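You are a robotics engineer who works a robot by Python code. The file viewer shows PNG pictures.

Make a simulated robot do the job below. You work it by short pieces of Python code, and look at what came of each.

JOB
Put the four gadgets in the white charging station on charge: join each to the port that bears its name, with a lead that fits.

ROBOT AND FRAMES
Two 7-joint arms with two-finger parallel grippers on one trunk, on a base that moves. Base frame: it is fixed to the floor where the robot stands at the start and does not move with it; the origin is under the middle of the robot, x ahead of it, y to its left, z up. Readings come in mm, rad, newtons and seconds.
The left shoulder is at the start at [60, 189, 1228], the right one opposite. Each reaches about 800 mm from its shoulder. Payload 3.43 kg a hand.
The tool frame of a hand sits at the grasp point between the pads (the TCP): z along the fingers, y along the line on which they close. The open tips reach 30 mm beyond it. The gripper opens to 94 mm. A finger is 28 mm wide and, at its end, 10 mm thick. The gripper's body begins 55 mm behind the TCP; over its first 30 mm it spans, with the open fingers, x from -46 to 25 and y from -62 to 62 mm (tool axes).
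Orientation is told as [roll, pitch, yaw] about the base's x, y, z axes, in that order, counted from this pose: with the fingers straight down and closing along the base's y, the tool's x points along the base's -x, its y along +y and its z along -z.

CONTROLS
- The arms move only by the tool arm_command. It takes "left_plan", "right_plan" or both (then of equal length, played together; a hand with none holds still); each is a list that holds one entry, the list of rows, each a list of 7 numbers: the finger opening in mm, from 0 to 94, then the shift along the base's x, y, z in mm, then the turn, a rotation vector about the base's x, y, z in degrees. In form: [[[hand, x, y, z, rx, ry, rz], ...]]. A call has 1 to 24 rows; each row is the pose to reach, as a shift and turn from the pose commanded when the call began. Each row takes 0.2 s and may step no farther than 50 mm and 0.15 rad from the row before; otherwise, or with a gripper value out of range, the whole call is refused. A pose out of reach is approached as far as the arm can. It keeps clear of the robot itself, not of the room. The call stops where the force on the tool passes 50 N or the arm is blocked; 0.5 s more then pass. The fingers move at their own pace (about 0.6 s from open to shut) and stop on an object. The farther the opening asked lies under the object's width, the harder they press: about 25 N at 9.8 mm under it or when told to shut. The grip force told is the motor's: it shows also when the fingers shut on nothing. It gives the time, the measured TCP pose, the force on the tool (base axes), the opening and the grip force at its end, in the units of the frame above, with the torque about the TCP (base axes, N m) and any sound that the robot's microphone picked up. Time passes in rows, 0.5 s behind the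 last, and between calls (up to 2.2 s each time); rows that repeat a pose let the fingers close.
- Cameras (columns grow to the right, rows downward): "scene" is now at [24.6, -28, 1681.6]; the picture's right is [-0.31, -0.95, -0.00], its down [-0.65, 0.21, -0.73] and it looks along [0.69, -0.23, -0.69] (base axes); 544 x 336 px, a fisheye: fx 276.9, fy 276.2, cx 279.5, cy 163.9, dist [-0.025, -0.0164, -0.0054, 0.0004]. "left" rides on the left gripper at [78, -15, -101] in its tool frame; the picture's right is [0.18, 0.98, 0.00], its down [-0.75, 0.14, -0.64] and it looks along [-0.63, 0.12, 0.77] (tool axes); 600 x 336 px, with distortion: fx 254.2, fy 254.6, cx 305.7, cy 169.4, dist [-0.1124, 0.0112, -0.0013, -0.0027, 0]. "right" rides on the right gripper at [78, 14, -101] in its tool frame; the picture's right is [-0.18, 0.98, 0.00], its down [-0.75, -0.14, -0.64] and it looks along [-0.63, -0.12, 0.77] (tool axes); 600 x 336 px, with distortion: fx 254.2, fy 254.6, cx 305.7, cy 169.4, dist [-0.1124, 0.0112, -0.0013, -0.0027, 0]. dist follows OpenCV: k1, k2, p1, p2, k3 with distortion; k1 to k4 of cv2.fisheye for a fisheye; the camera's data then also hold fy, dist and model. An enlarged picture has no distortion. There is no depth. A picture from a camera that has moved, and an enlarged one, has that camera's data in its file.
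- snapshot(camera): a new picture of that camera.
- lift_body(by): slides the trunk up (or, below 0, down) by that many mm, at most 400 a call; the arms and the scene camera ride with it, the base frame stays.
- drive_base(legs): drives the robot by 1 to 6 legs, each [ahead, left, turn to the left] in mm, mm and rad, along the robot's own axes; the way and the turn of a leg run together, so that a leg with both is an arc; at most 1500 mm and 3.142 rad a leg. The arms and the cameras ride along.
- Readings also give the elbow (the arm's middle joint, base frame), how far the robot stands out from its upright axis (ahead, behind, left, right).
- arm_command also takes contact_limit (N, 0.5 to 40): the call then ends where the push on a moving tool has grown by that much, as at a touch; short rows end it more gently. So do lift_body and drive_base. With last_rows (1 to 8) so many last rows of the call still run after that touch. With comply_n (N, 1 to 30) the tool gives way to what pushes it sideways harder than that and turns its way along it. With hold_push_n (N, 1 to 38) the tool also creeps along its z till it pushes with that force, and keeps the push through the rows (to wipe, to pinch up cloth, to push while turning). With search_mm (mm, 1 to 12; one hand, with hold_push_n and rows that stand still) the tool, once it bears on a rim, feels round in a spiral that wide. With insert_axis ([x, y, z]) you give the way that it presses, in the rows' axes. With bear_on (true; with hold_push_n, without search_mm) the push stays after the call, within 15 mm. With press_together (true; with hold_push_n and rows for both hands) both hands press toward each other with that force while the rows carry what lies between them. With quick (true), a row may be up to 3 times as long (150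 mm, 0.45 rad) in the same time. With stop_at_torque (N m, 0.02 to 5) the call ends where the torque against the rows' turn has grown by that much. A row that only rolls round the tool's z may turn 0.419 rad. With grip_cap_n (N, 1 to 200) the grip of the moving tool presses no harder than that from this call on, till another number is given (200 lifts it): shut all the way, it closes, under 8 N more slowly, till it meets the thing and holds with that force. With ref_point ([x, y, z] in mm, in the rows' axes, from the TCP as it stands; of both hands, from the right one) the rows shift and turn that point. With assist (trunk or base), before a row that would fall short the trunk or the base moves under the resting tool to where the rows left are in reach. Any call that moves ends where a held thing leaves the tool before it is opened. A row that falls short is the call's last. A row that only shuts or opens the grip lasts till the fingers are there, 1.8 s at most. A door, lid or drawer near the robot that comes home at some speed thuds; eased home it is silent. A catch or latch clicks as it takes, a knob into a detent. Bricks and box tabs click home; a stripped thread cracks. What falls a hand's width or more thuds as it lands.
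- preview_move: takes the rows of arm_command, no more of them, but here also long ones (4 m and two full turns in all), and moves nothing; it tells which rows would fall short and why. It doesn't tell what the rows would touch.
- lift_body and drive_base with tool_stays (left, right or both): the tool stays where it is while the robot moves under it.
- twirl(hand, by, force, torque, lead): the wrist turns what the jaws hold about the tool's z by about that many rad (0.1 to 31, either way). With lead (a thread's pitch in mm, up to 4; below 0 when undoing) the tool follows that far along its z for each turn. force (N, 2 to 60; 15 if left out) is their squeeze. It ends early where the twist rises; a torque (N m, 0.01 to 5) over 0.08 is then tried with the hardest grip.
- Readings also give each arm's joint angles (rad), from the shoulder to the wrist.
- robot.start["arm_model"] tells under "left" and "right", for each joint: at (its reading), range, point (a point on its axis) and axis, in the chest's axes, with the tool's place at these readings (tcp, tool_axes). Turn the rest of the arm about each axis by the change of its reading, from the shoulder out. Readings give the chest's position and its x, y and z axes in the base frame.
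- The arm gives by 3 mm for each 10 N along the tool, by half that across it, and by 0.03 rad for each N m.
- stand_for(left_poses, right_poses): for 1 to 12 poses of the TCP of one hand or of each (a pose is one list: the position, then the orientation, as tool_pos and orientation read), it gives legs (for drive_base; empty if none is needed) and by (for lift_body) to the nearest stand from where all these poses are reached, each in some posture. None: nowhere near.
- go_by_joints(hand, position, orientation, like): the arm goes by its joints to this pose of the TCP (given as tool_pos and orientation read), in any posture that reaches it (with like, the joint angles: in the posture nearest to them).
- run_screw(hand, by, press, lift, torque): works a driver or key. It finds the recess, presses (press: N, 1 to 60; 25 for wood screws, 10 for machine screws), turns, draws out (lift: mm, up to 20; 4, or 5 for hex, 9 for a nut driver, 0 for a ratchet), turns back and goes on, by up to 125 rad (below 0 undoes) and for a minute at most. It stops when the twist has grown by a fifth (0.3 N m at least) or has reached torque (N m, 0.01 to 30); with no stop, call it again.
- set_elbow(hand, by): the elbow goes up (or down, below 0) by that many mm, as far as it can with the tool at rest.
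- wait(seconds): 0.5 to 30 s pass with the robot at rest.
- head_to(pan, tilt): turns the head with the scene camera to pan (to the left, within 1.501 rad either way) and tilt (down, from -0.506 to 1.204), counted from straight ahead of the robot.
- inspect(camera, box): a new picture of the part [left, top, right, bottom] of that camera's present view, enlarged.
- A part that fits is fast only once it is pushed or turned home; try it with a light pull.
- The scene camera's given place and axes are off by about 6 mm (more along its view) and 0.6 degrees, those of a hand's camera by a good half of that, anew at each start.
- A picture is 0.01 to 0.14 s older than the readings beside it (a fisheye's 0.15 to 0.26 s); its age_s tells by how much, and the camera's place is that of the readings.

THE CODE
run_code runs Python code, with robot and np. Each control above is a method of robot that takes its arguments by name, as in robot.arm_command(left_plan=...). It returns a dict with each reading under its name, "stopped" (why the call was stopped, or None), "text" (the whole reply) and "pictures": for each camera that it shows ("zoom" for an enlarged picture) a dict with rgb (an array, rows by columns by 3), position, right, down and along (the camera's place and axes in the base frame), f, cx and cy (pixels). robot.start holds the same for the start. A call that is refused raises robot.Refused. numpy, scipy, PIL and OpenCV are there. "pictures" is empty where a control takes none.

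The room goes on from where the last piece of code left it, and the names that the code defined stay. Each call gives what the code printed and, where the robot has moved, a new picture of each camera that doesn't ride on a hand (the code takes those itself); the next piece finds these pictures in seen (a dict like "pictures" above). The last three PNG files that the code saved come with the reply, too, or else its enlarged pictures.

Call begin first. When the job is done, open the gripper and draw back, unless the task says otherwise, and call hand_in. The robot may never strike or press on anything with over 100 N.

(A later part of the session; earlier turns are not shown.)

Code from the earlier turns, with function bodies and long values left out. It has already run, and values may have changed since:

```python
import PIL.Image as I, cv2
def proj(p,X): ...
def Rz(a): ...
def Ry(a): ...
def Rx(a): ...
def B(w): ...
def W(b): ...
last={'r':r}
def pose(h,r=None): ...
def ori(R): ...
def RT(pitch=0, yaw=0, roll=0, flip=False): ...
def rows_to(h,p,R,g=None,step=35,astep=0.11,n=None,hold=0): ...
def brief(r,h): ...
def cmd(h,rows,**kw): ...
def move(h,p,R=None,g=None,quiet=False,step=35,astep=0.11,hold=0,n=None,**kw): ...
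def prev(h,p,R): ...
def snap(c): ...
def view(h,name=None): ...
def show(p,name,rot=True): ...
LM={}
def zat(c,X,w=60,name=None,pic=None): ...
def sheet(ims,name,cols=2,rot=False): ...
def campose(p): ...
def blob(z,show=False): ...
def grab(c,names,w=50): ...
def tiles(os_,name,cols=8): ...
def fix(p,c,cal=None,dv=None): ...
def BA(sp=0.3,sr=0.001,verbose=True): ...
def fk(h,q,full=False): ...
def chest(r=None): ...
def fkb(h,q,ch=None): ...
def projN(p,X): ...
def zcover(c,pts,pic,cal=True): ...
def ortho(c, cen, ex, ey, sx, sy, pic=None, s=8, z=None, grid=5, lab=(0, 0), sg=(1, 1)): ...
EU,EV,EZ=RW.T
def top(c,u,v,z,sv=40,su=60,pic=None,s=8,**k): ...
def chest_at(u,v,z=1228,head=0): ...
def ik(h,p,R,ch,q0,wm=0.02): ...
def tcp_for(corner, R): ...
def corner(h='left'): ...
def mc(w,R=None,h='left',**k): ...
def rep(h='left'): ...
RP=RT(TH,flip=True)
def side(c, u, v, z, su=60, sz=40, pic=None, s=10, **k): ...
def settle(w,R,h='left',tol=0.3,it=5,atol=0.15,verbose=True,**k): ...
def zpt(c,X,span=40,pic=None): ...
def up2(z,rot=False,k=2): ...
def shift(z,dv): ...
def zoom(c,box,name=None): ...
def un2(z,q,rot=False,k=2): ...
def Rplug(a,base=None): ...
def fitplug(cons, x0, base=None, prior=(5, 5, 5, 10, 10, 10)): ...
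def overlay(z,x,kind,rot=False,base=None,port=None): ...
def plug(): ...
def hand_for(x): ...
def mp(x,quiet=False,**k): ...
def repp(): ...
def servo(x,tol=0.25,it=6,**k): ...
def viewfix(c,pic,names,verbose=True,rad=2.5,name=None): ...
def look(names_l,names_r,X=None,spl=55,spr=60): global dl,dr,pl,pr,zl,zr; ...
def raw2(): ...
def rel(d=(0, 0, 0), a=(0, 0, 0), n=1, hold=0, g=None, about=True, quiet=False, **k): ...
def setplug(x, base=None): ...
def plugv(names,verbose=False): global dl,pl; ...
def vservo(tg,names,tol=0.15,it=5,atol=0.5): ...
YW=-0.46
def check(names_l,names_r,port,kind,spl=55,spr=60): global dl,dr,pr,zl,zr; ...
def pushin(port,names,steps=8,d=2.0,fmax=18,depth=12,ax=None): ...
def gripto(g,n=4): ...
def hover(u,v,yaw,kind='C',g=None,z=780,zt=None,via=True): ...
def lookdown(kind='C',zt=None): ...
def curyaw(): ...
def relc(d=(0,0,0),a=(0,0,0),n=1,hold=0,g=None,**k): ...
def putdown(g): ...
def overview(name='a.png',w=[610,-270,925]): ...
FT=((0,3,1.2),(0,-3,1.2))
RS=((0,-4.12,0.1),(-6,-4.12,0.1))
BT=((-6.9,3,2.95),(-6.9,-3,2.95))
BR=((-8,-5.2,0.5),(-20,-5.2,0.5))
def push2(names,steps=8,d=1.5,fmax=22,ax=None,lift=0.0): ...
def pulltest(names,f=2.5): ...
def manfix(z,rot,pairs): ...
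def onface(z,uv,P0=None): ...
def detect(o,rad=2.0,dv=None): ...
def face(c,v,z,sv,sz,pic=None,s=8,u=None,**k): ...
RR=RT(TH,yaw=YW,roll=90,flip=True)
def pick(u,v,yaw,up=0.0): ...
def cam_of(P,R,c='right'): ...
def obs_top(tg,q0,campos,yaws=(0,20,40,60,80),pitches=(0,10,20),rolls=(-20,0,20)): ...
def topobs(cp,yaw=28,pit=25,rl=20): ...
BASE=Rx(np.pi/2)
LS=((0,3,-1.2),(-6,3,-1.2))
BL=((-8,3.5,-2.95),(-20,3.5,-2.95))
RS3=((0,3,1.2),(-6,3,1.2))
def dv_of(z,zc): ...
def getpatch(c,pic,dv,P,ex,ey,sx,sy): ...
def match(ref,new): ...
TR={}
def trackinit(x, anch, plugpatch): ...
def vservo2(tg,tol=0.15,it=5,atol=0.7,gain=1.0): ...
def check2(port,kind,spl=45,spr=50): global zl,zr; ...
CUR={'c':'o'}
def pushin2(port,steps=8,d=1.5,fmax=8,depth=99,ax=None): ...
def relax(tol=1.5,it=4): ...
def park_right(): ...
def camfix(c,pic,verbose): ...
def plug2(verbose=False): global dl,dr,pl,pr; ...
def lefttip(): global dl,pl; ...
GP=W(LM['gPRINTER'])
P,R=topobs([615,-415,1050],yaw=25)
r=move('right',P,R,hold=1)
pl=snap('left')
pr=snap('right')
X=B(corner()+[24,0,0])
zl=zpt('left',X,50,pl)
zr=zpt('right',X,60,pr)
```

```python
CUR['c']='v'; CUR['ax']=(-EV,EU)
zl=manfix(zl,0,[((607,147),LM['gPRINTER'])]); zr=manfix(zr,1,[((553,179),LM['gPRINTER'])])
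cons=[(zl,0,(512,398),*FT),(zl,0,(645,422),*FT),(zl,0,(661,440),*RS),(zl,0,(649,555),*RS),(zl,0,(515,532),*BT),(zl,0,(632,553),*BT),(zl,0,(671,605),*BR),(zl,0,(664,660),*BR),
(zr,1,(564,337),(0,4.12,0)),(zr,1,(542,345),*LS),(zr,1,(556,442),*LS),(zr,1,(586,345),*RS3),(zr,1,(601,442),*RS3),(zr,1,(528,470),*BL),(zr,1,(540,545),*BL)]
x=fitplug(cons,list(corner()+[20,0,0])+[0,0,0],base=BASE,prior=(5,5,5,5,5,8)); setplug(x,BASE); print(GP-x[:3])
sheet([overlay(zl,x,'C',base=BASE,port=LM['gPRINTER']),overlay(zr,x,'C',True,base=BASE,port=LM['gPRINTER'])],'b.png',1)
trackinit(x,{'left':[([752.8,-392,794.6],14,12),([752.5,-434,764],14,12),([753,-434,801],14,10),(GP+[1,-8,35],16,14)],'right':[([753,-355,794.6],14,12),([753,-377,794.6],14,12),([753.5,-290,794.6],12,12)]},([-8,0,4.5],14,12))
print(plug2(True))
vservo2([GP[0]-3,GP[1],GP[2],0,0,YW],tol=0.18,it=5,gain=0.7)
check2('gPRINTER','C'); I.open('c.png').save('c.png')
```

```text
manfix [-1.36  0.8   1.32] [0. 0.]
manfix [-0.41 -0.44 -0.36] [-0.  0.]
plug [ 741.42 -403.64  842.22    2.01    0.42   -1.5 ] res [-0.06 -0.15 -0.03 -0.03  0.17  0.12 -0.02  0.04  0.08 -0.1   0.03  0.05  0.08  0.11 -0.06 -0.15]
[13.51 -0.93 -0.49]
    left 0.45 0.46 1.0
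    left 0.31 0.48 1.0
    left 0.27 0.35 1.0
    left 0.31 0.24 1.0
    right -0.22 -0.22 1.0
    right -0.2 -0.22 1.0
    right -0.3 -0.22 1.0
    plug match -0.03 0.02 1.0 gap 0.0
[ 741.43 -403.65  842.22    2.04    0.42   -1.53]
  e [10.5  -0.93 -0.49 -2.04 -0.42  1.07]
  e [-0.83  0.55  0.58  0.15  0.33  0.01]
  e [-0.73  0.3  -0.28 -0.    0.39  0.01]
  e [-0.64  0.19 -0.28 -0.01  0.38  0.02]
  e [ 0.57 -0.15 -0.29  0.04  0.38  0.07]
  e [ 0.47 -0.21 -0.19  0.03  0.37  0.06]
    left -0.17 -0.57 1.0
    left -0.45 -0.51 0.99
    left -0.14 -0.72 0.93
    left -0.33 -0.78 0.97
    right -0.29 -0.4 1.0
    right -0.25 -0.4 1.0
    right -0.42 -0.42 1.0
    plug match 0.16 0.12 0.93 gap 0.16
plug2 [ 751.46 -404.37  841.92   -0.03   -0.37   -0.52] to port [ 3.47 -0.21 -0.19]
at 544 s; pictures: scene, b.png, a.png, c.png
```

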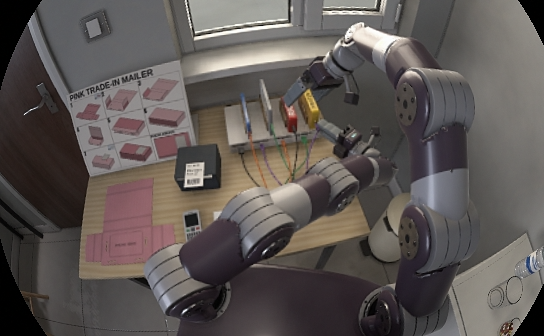

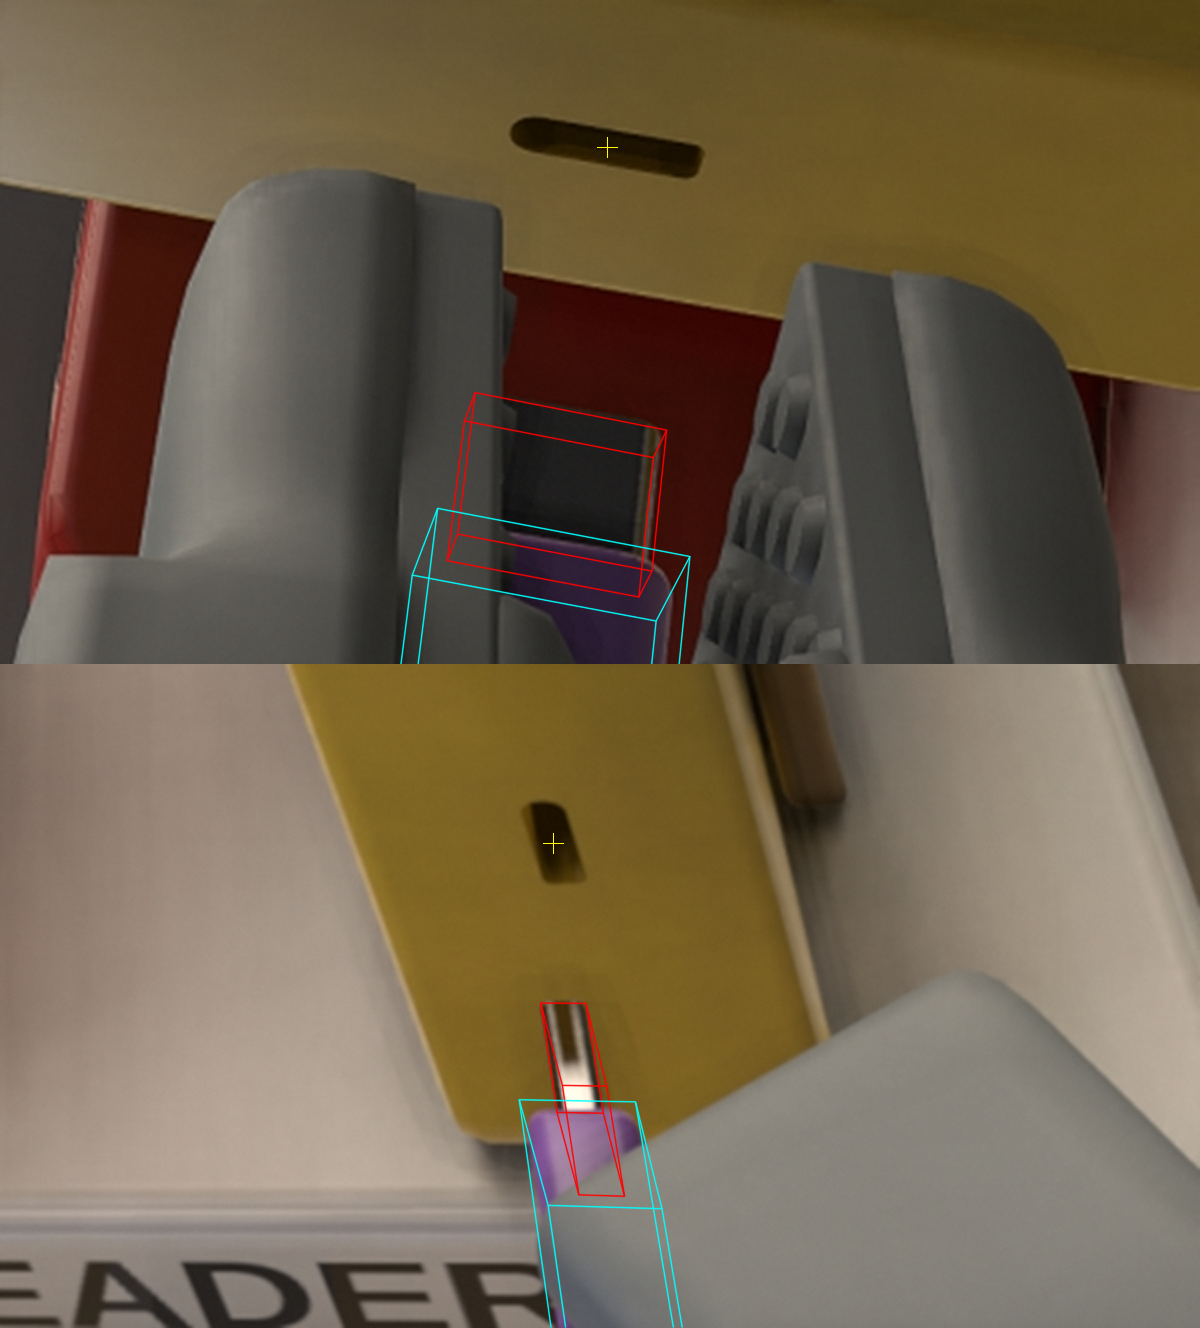

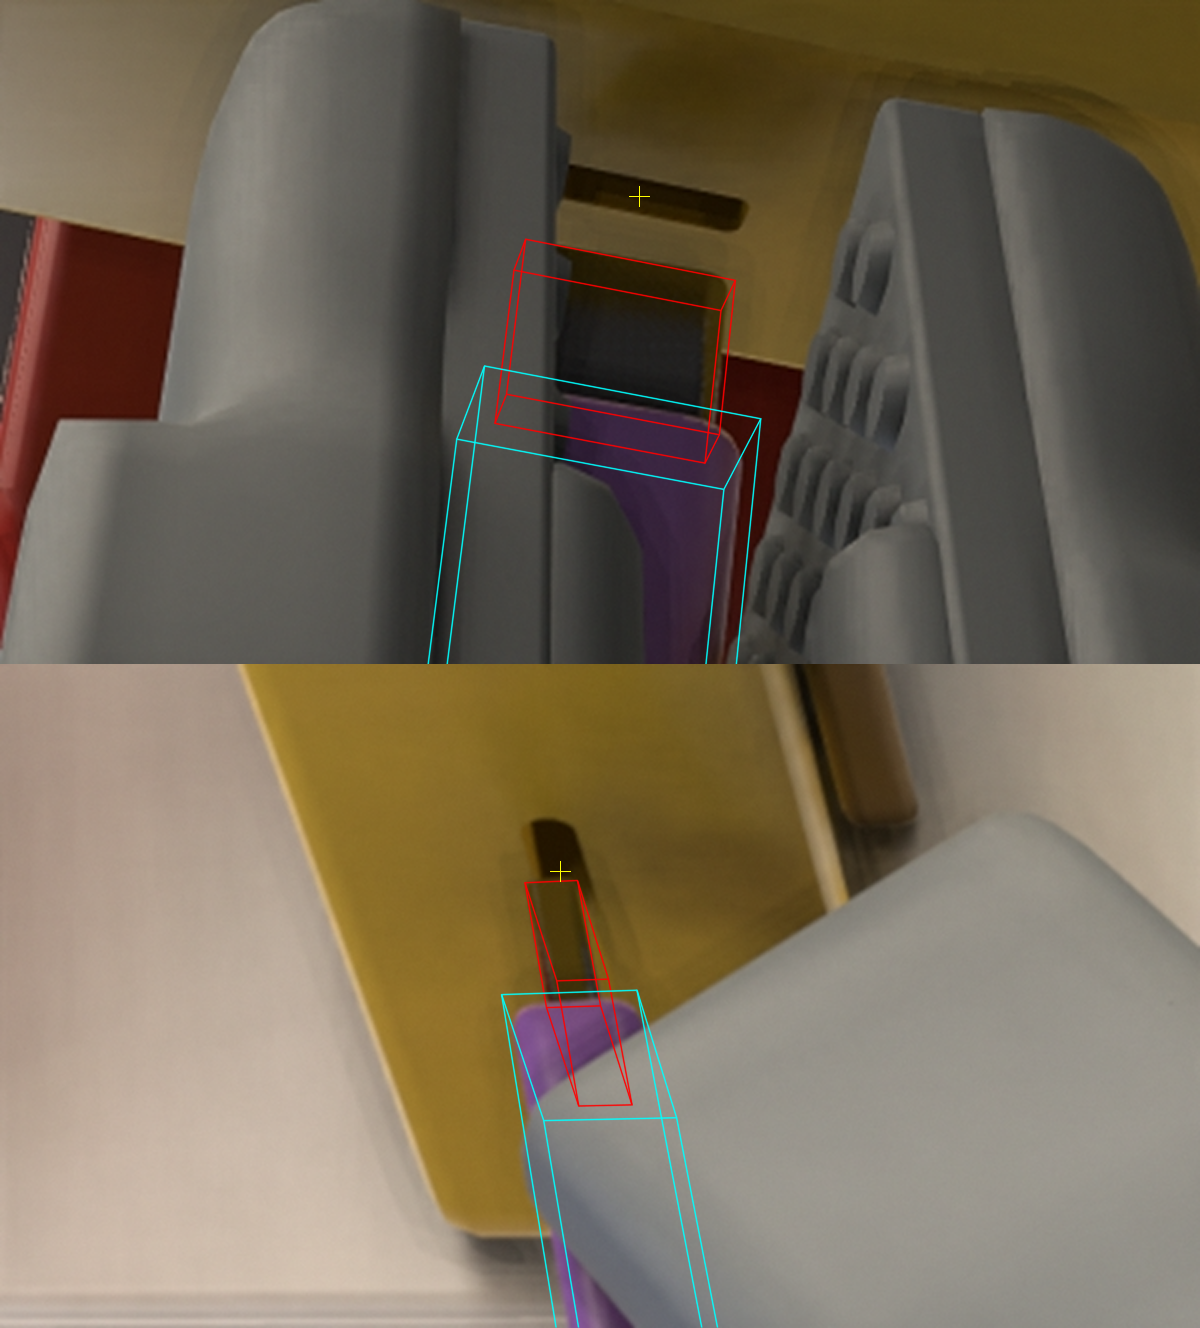

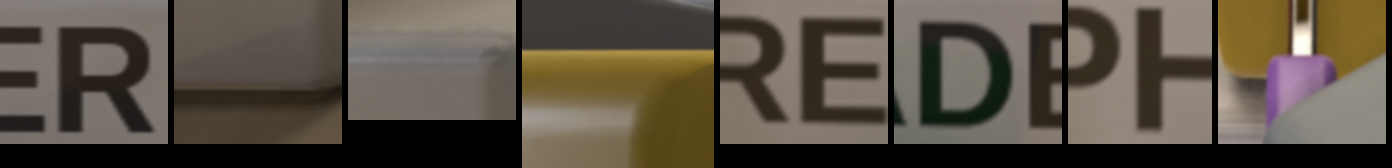

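```python
TR['left']=TR['left'][:3]
rel([1.5,-0.1,-0.1],n=2,hold=1,quiet=True); print(GP-plug2()[:3])
pushin2('gPRINTER',steps=8,d=1.2,fmax=7)
check2('gPRINTER','C')
```

```text
[ 1.94 -0.12 -0.16]
depth [-1.15 -0.01  0.11] ang [-0.18 -0.5  -0.52] F [-0.42  0.49 -0.4 ] w 9.9 []
depth [-0.53 -0.1   0.1 ] ang [-0.24 -0.53 -0.53] F [-0.72 -0.07  0.3 ] w 9.9 []
depth [0.02 0.43 0.03] ang [-0.14 -0.48 -0.42] F [-3.48  0.45  0.6 ] w 9.9 []
depth [ 0.72  0.03 -0.04] ang [-0.18 -0.36 -0.33] F [-3.67 -0.02 -0.3 ] w 9.9 []
depth [ 1.33 -0.21  0.19] ang [-0.12 -0.42 -0.2 ] F [-6.47  0.2  -0.2 ] w 9.9 []
depth [ 1.47 -0.01  0.22] ang [-0.12 -0.4  -0.17] F [-7.86 -0.15 -0.4 ] w 9.9 []
    left -0.05 -0.5 0.98
    left -0.15 -0.44 0.99
    left 0.34 -0.58 0.9
    right -0.27 -0.3 1.0
    right -0.23 -0.29 1.0
    right -0.36 -0.29 1.0
    plug match 0.08 0.25 0.87 gap 0.22
plug2 [ 756.4  -404.59  841.95   -0.13   -0.4    -0.17] to port [-1.47  0.01 -0.22]
at 550 s; pictures: scene, a.png
```

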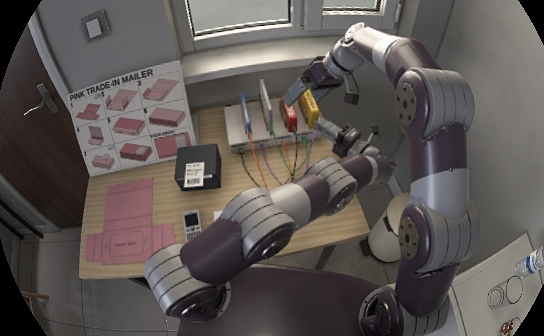

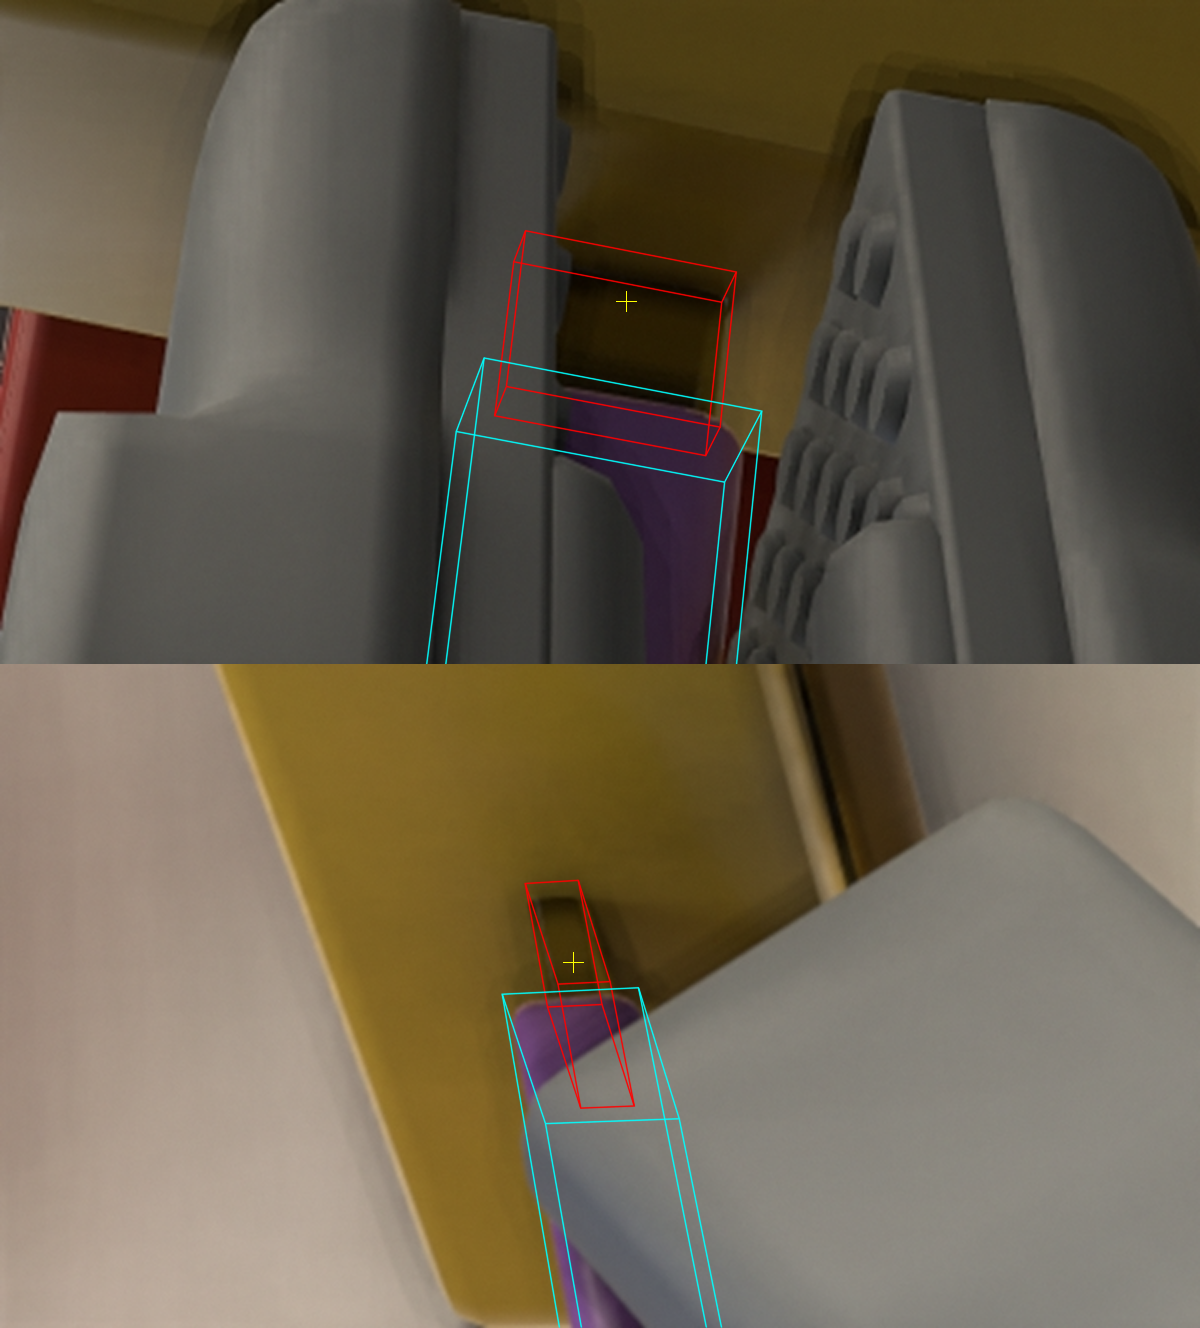

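```python
pushin2('gPRINTER',steps=10,d=1.3,fmax=17.5,depth=9,ax=[1,0.05,0])
x=check2('gPRINTER','C')
```

```text
depth [ 1.79 -0.08  0.28] ang [-0.09 -0.39 -0.06] F [-9.02 -0.34 -0.4 ] w 9.9 []
depth [ 2.76 -0.27  0.23] ang [-0.09 -0.47 -0.05] F [-12.52   0.52   0.  ] w 9.9 []
depth [ 3.29 -0.09  0.32] ang [-0.08 -0.47  0.13] F [-13.91   0.68  -0.1 ] w 9.9 []
depth [ 3.96 -0.16  0.77] ang [-0.08 -0.48  0.23] F [-16.08   1.09   0.3 ] w 9.9 []
depth [ 6.45 -0.29  0.31] ang [-0.19 -0.5  -0.06] F [-11.29  -0.52   0.8 ] w 9.9 []
    plug match 0.06 0.25 0.8 gap 0.21
depth [ 7.2  -0.15  0.47] ang [-0.18 -0.45 -0.04] F [-12.82   1.09  -1.  ] w 9.9 []
    plug match 0.17 0.28 0.8 gap 0.28
depth [ 7.32 -0.21  0.73] ang [-0.12 -0.43  0.15] F [-15.64   0.7   -0.9 ] w 9.9 []
    plug match 0.32 -0.67 0.61 gap 0.39
depth [8.34 0.45 0.17] ang [ 0.03 -0.56  0.11] F [-17.62   0.98   0.5 ] w 9.9 []
    left -0.79 -0.46 0.89
    left -0.65 -0.37 0.98
    left 5.0 0.25 0.82
    right 1.01 0.9 1.0
    right 0.88 0.98 1.0
    right 1.36 0.67 1.0
    plug match 0.35 -0.68 0.6 gap 0.39
plug2 [ 763.28 -404.11  841.89    0.03   -0.56    0.11] to port [-8.35 -0.46 -0.16]
at 557 s; pictures: scene, a.png
```

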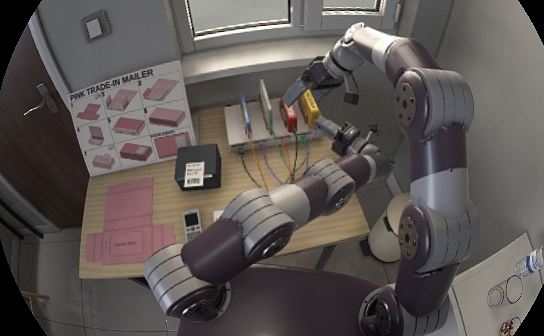

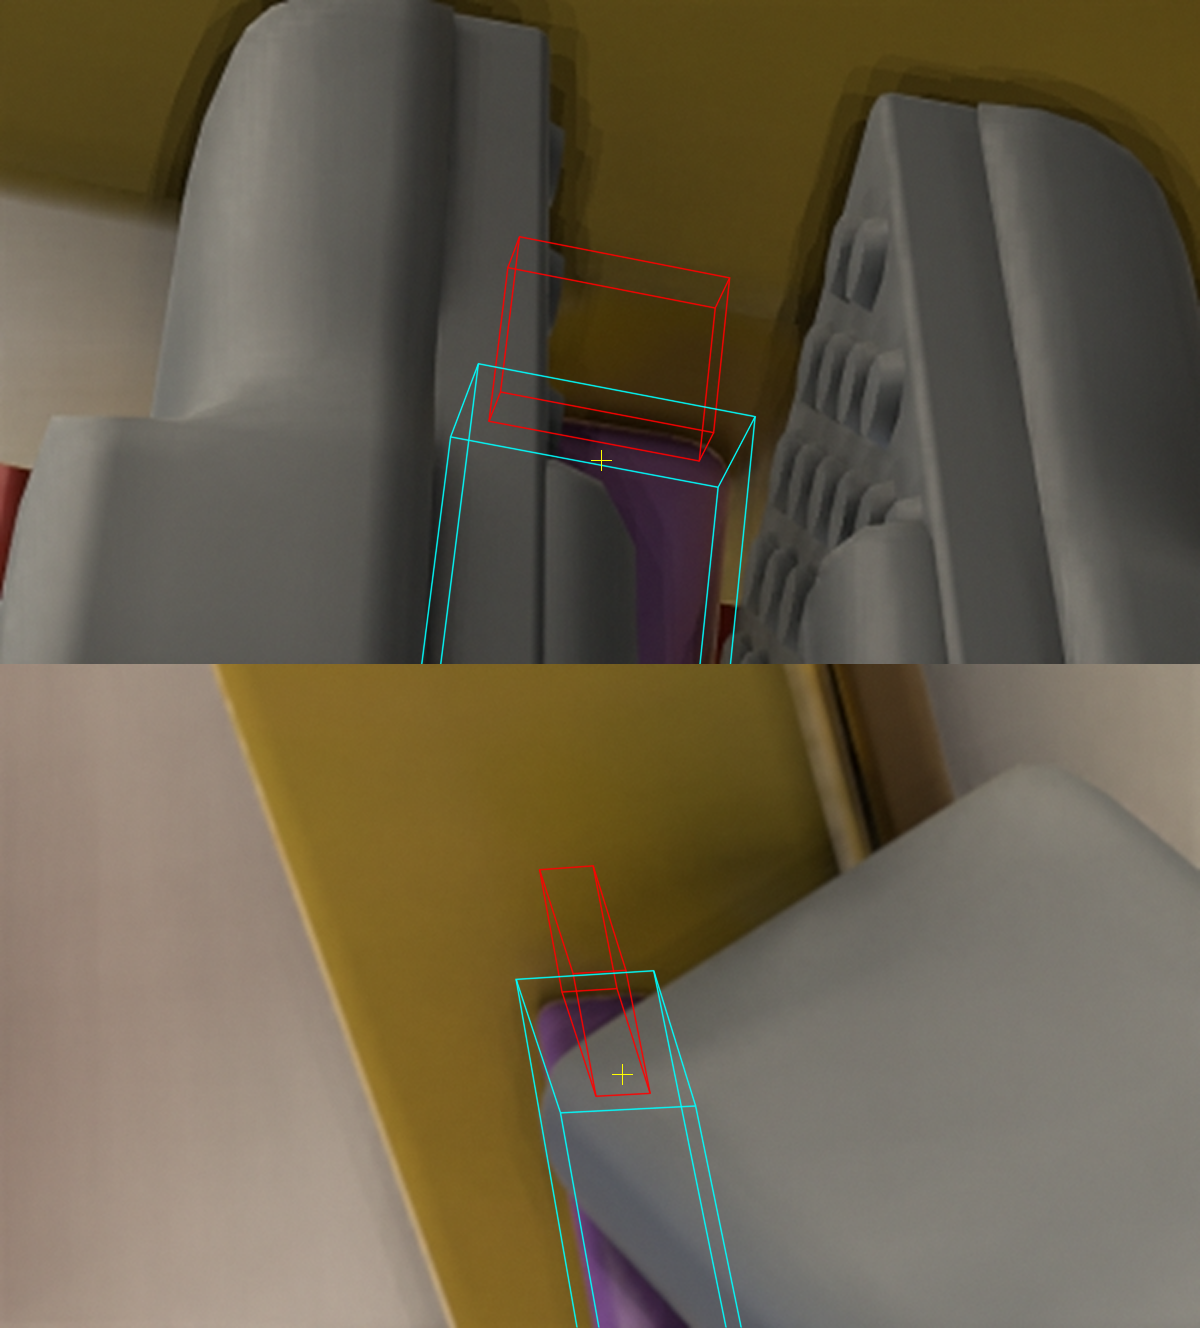

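```python
GP=W(LM['gPRINTER'])
relax(); gripto(19); rel([-14,-14,0],n=2,hold=1); look([],[],X=GP-[8,0,0],spl=55,spr=70); raw2()
```

```text
relaxed [-1.22  0.03 -0.3 ]
plug [ 748.64 -417.16  841.29    0.11   -0.36   -0.49] F [-0.63  0.42 -0.1 ] w 18.6 gf 0.0 stop False
at 563 s; pictures: scene, a.png, b.png
```

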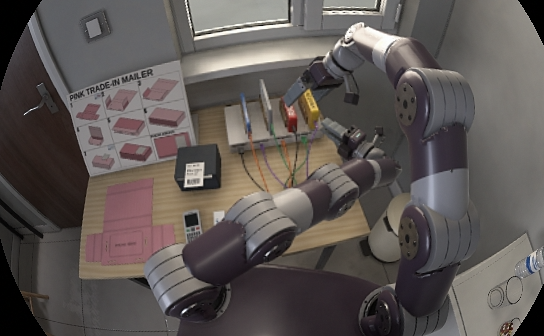

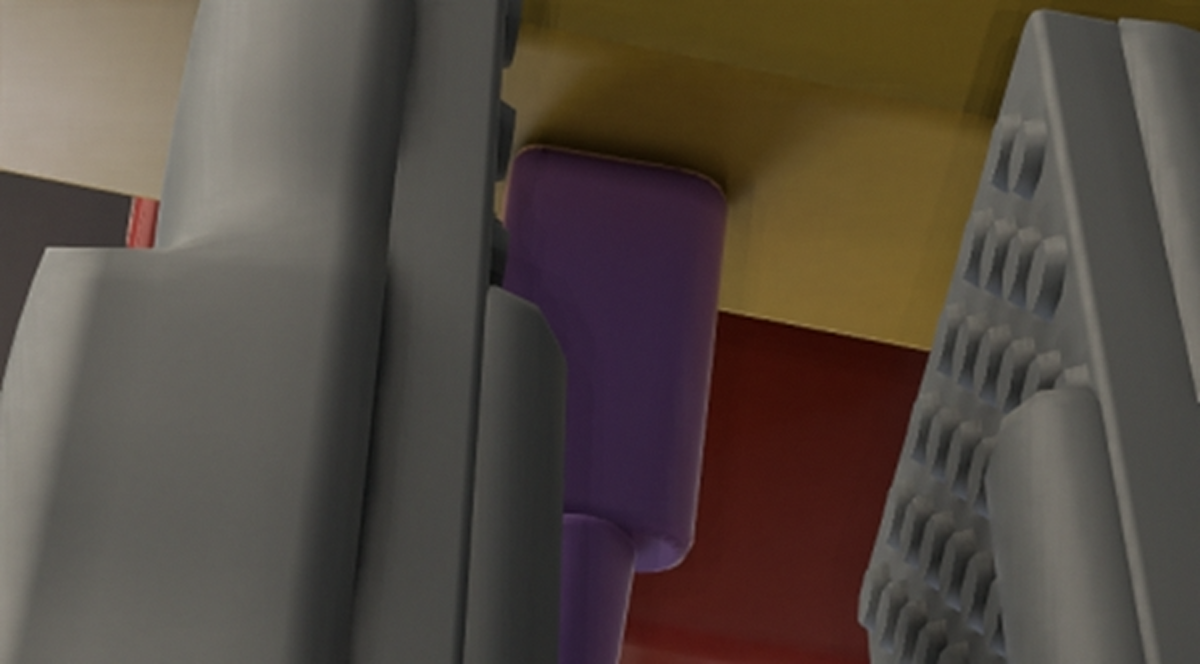

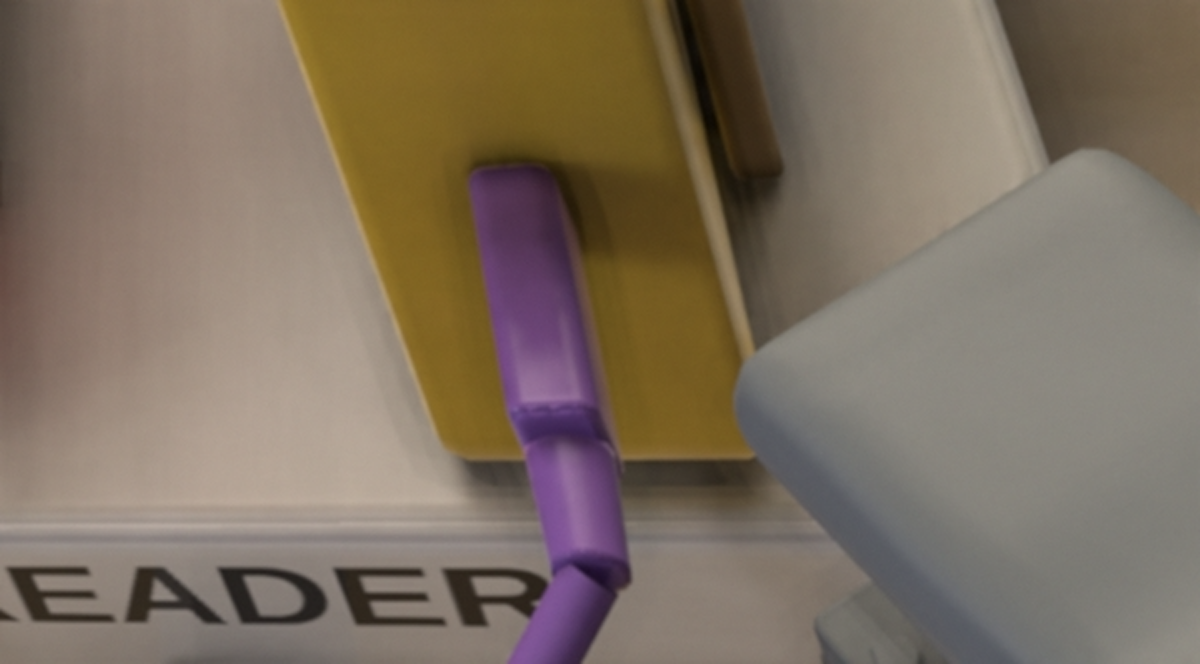

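```python
mc([712,-445,850],RR)
p,R=pose('right')
move('right',p+[0,0,40],R)
print(prev('right',B([660,-620,1050]),RT(32,yaw=42,roll=12)))
for h in ['left','right']:
    p,R=pose(h); print(h,W(p),np.round(np.array([W(R[:,i]) for i in range(3)]),2))
pl=snap('left'); pr=snap('right')
I.fromarray(np.vstack([pl['rgb'],pr['rgb'][::-1,::-1]])).resize((1200,1344)).save('a.png')
```

```text
corner [ 712.61 -445.27  850.33] rel rpy [90.04  0.27 -0.19] F [-0.22  0.45  0.2 ] w 18.6 gf 0.1 stop None
right W [ 713.3  -361.24 1030.2 ] rpy [ 21.83 -23.43  16.04] F [-0.65  0.33  0.8 ] w 94.0 gf 0.1 stop None
   > right joints allow a turn about the tool's z of: [0.524, -5.411]
every row is in reach
None
left [ 694.79 -468.77  850.3 ] [[ 0.5  -0.87 -0.  ]
 [-0.   -0.   -1.  ]
 [ 0.87  0.5  -0.  ]]
right [ 713.3  -361.24 1030.2 ] [[-0.88 -0.25 -0.4 ]
 [-0.4   0.85  0.34]
 [ 0.25  0.46 -0.85]]
at 565 s; pictures: scene, a.png
```

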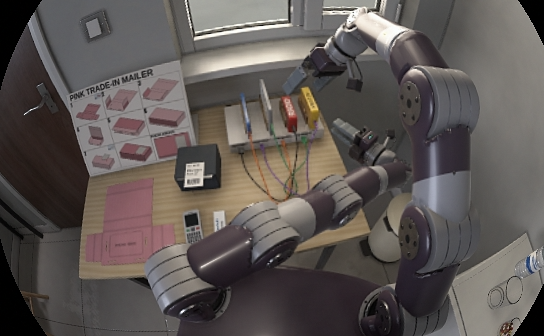

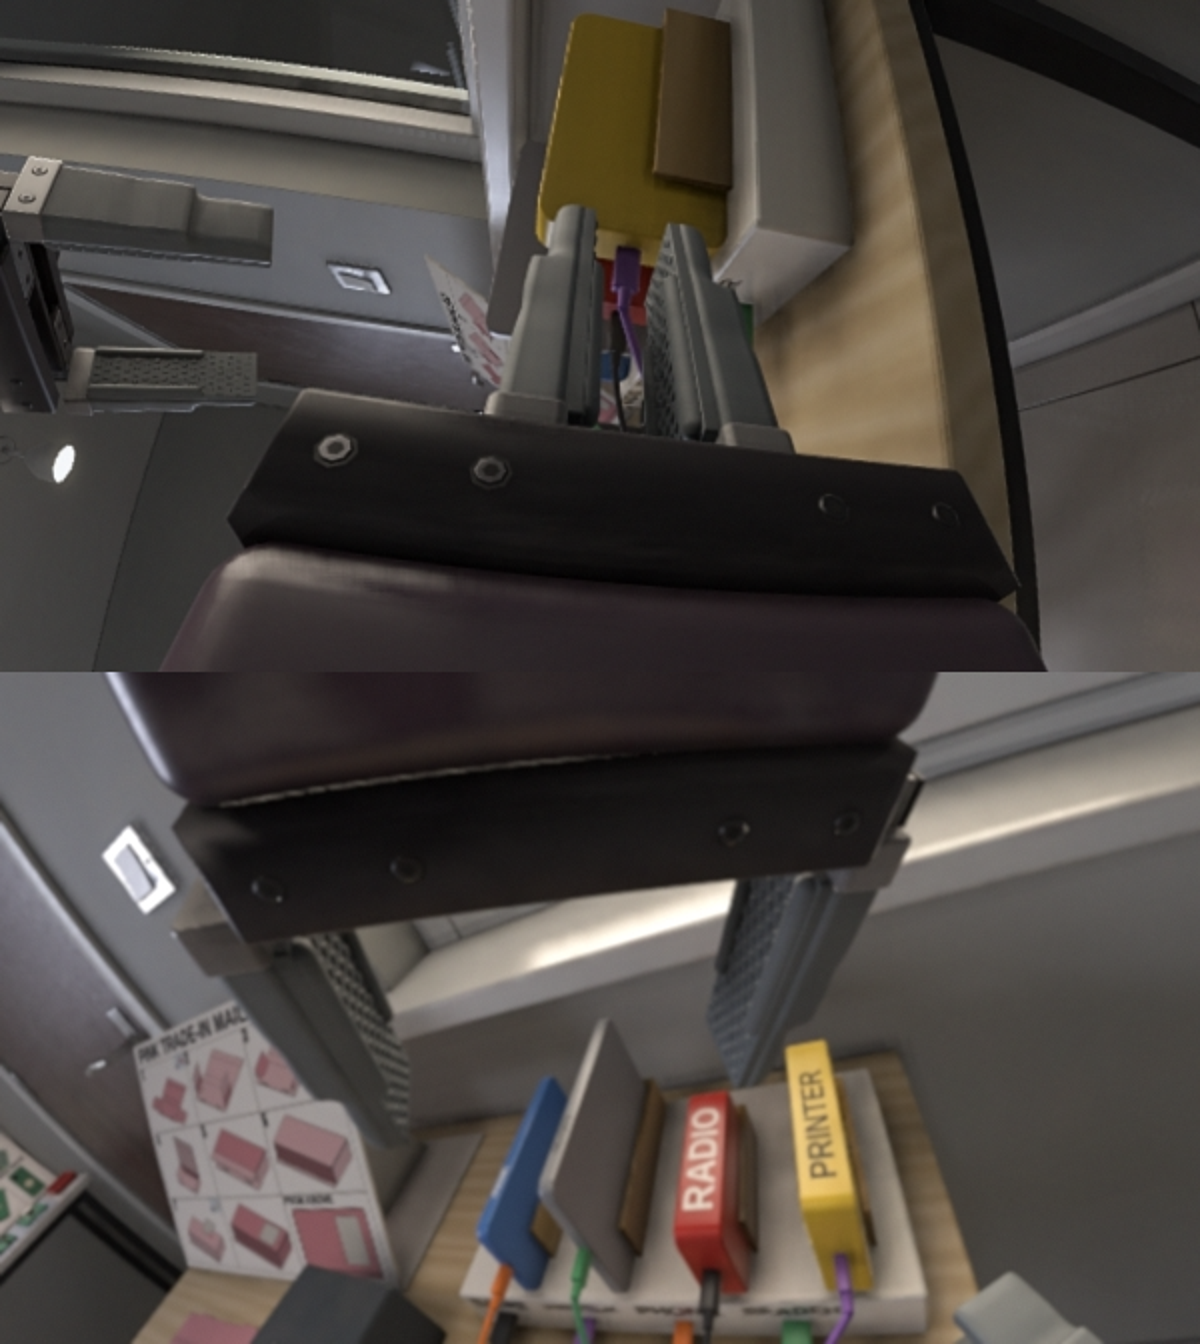

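```python
move('right',B([660,-620,1060]),RT(32,yaw=42,roll=12))
mc([690,-445,920],RR)
print(prev('left',tcp_for(B([640,-330,960]),RP),RP))
r=robot.wait(seconds=0.5)
print(r['text'])
```

```text
right W [ 660.72 -620.08 1060.8 ] rpy [ 14.27 -31.46  34.32] F [-0.01  0.51  0.2 ] w 94.0 gf 0.1 stop None
   > right joints allow a turn about the tool's z of: [1.047, -4.887]
corner [ 691.1  -444.21  920.85] rel rpy [90.02  0.2  -0.77] F [ 0.01 -1.02 -0.4 ] w 18.6 gf 0.0 stop None
every row is in reach
None
clock: 568.4
left_tool_pos: [747.7, -335.3, 920.6]
left_orientation: [-1.57, -0.002, 2.269]
left_wrist_force: [-0.6, 0.4, 0.1]
left_mean force: [0.28, -0.09, -0.02]
left_moment: [0.03, -0.02, -0.02]
left_gripper_width: 18.6
left_grasp_force: 0.1
left_joint angles: [-0.881, 1.218, 0.232, 0.689, 1.682, -1.742, 0.579]
left_elbow: [470.1, -247.7, 1040.3]
right_tool_pos: [764.0, -488.6, 1060.6]
right_orientation: [0.25, -0.549, 0.785]
right_wrist_force: [-0.2, -0.1, -0.6]
right_mean force: [-0.13, 0.38, 0.15]
right_moment: [-0.01, 0.0, 0.01]
right_gripper_width: 94.0
right_grasp_force: 0.1
right_joint angles: [0.288, 0.935, -0.112, 0.665, -2.545, -1.721, 1.873]
right_elbow: [487.6, -472.8, 1176.7]
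trunk travel left (down, up): [-571.0, 419.0]
robot x, y, heading: [228.5, -149.0, -0.196]
stands out: [653.0, 262.0, 280.0, 398.0]
chest position: [229.7, -151.7, 998.9]
chest axes: [[0.981, -0.1938, -0.0022], [0.1938, 0.981, 0.0016], [0.0019, -0.002, 1.0]]
head pan, tilt: [0.152, 0.951]
at 568 s; pictures: scene
```

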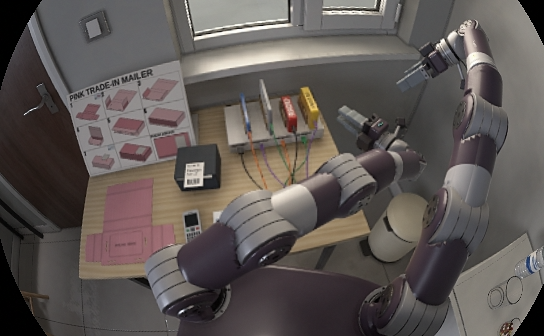

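```python
mc([640,-330,960],RP,astep=0.09)
gripto(94)
print(prev('right',B([700,-535,850]),RT(46,yaw=76)))
pl=snap('left')
I.fromarray(pl['rgb']).resize((1500,840),I.BICUBIC).save('a.png')
p,R=pose('left'); print(W(p),np.round(np.array([W(R[:,i]) for i in range(3)]),2), W(pl['position']), W(pl['along']))
```

```text
corner [ 640.19 -331.68  959.96] rel rpy [-0.29  0.41  0.45] F [-0.95  0.38  0.4 ] w 18.6 gf 0.1 stop None
every row is in reach
None
[ 621.94 -331.43  983.3 ] [[ 0.5   0.    0.86]
 [ 0.01 -1.    0.  ]
 [ 0.86  0.   -0.5 ]] [ 573.47 -317.53 1101.7 ] [ 0.34 -0.12 -0.93]
at 574 s; pictures: scene, a.png
```

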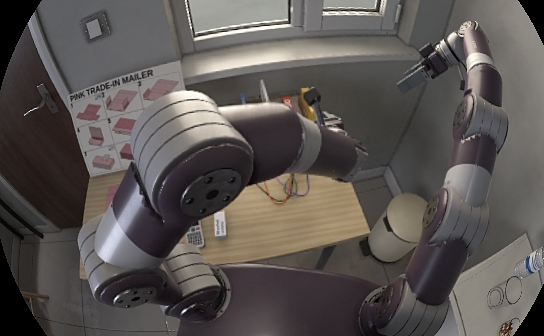

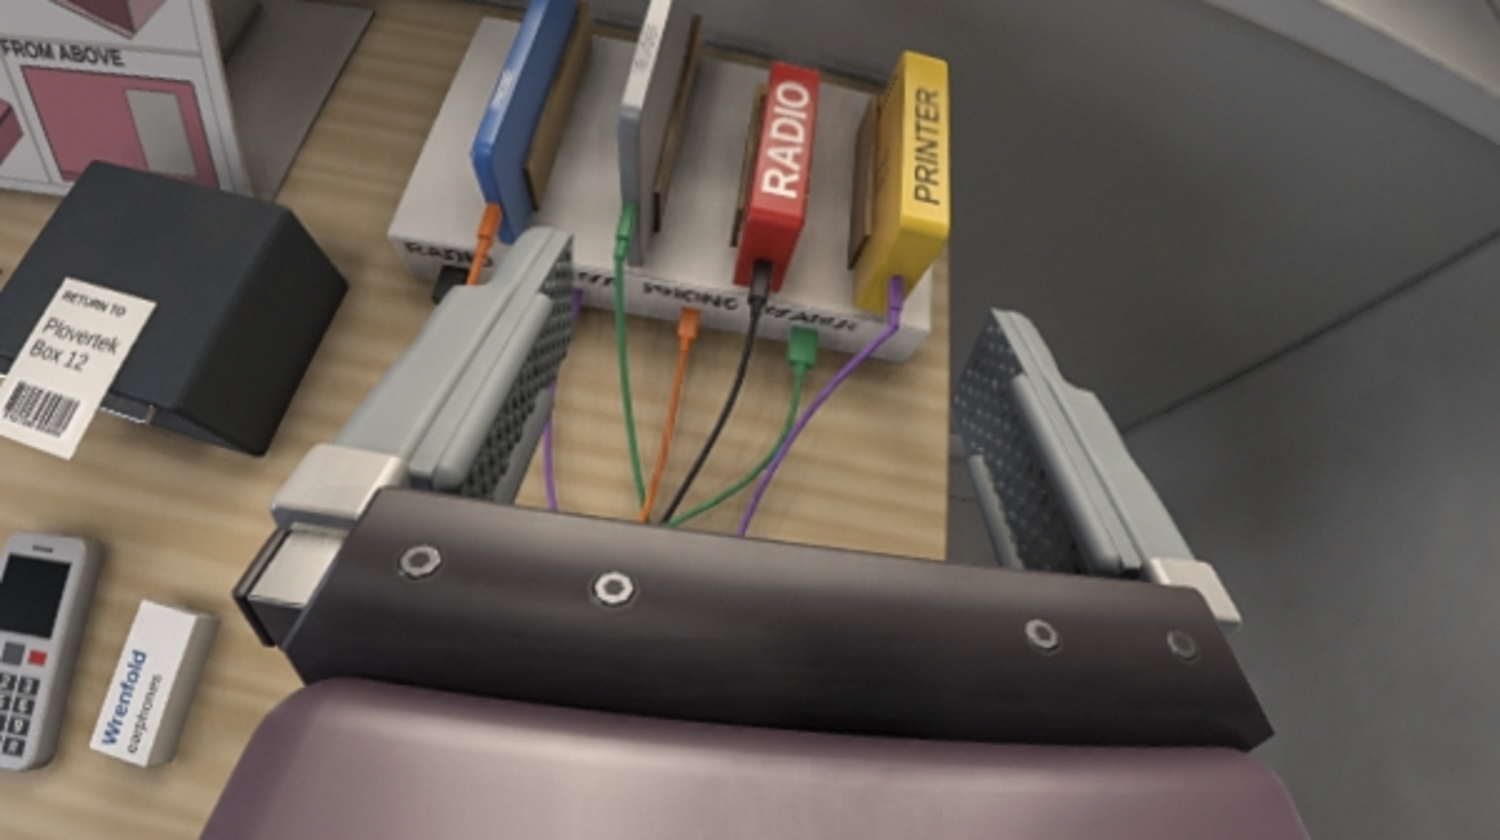

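```python
print(prev('left',tcp_for(B([600,-200,980]),RP),RP))
mc([610,-230,970],RP)
pl=snap('left')
I.fromarray(pl['rgb']).resize((1500,840),I.BICUBIC).save('c.png')
move('right',B([690,-560,960]),RT(42,yaw=66,roll=4))
r=move('right',B([715,-540,865]),RT(46,yaw=76),hold=1)
pr=snap('right')
print(W(pr['position']),W(pr['along']), r['right_elbow'], r['right_joint angles'] if 'right_joint angles' in r else '')
I.fromarray(pr['rgb'][::-1,::-1]).resize((1500,840),I.BICUBIC).save('a.png')
z=zpt('right',B([745,-330,815]),200,pr)
I.fromarray(up2(z,True)).save('b.png')
```

```text
every row is in reach
None
corner [ 609.22 -228.65  970.02] rel rpy [ 0.14 -0.1  -0.18] F [ 0.2  -0.04  0.1 ] w 93.8 gf 0.1 stop None
right W [ 691.34 -559.6   959.3 ] rpy [  5.21 -41.88  62.97] F [-0.24  0.35 -0.5 ] w 94.0 gf 0.1 stop None
   > right joints allow a turn about the tool's z of: [1.571, -4.363]
right W [ 715.55 -539.63  866.2 ] rpy [  0.17 -45.66  75.69] F [ 0.22 -0.45  0.  ] w 94.0 gf 0.1 stop None
   > right joints allow a turn about the tool's z of: [1.745, -4.189]
[ 669.98 -659.07  881.4 ] [ 0.36  0.93 -0.08] [540.6, -450.4, 1063.2] [0.154, 1.183, 0.168, 0.548, -2.386, -1.539, 1.138]
at 578 s; pictures: scene, c.png, a.png, b.png
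```

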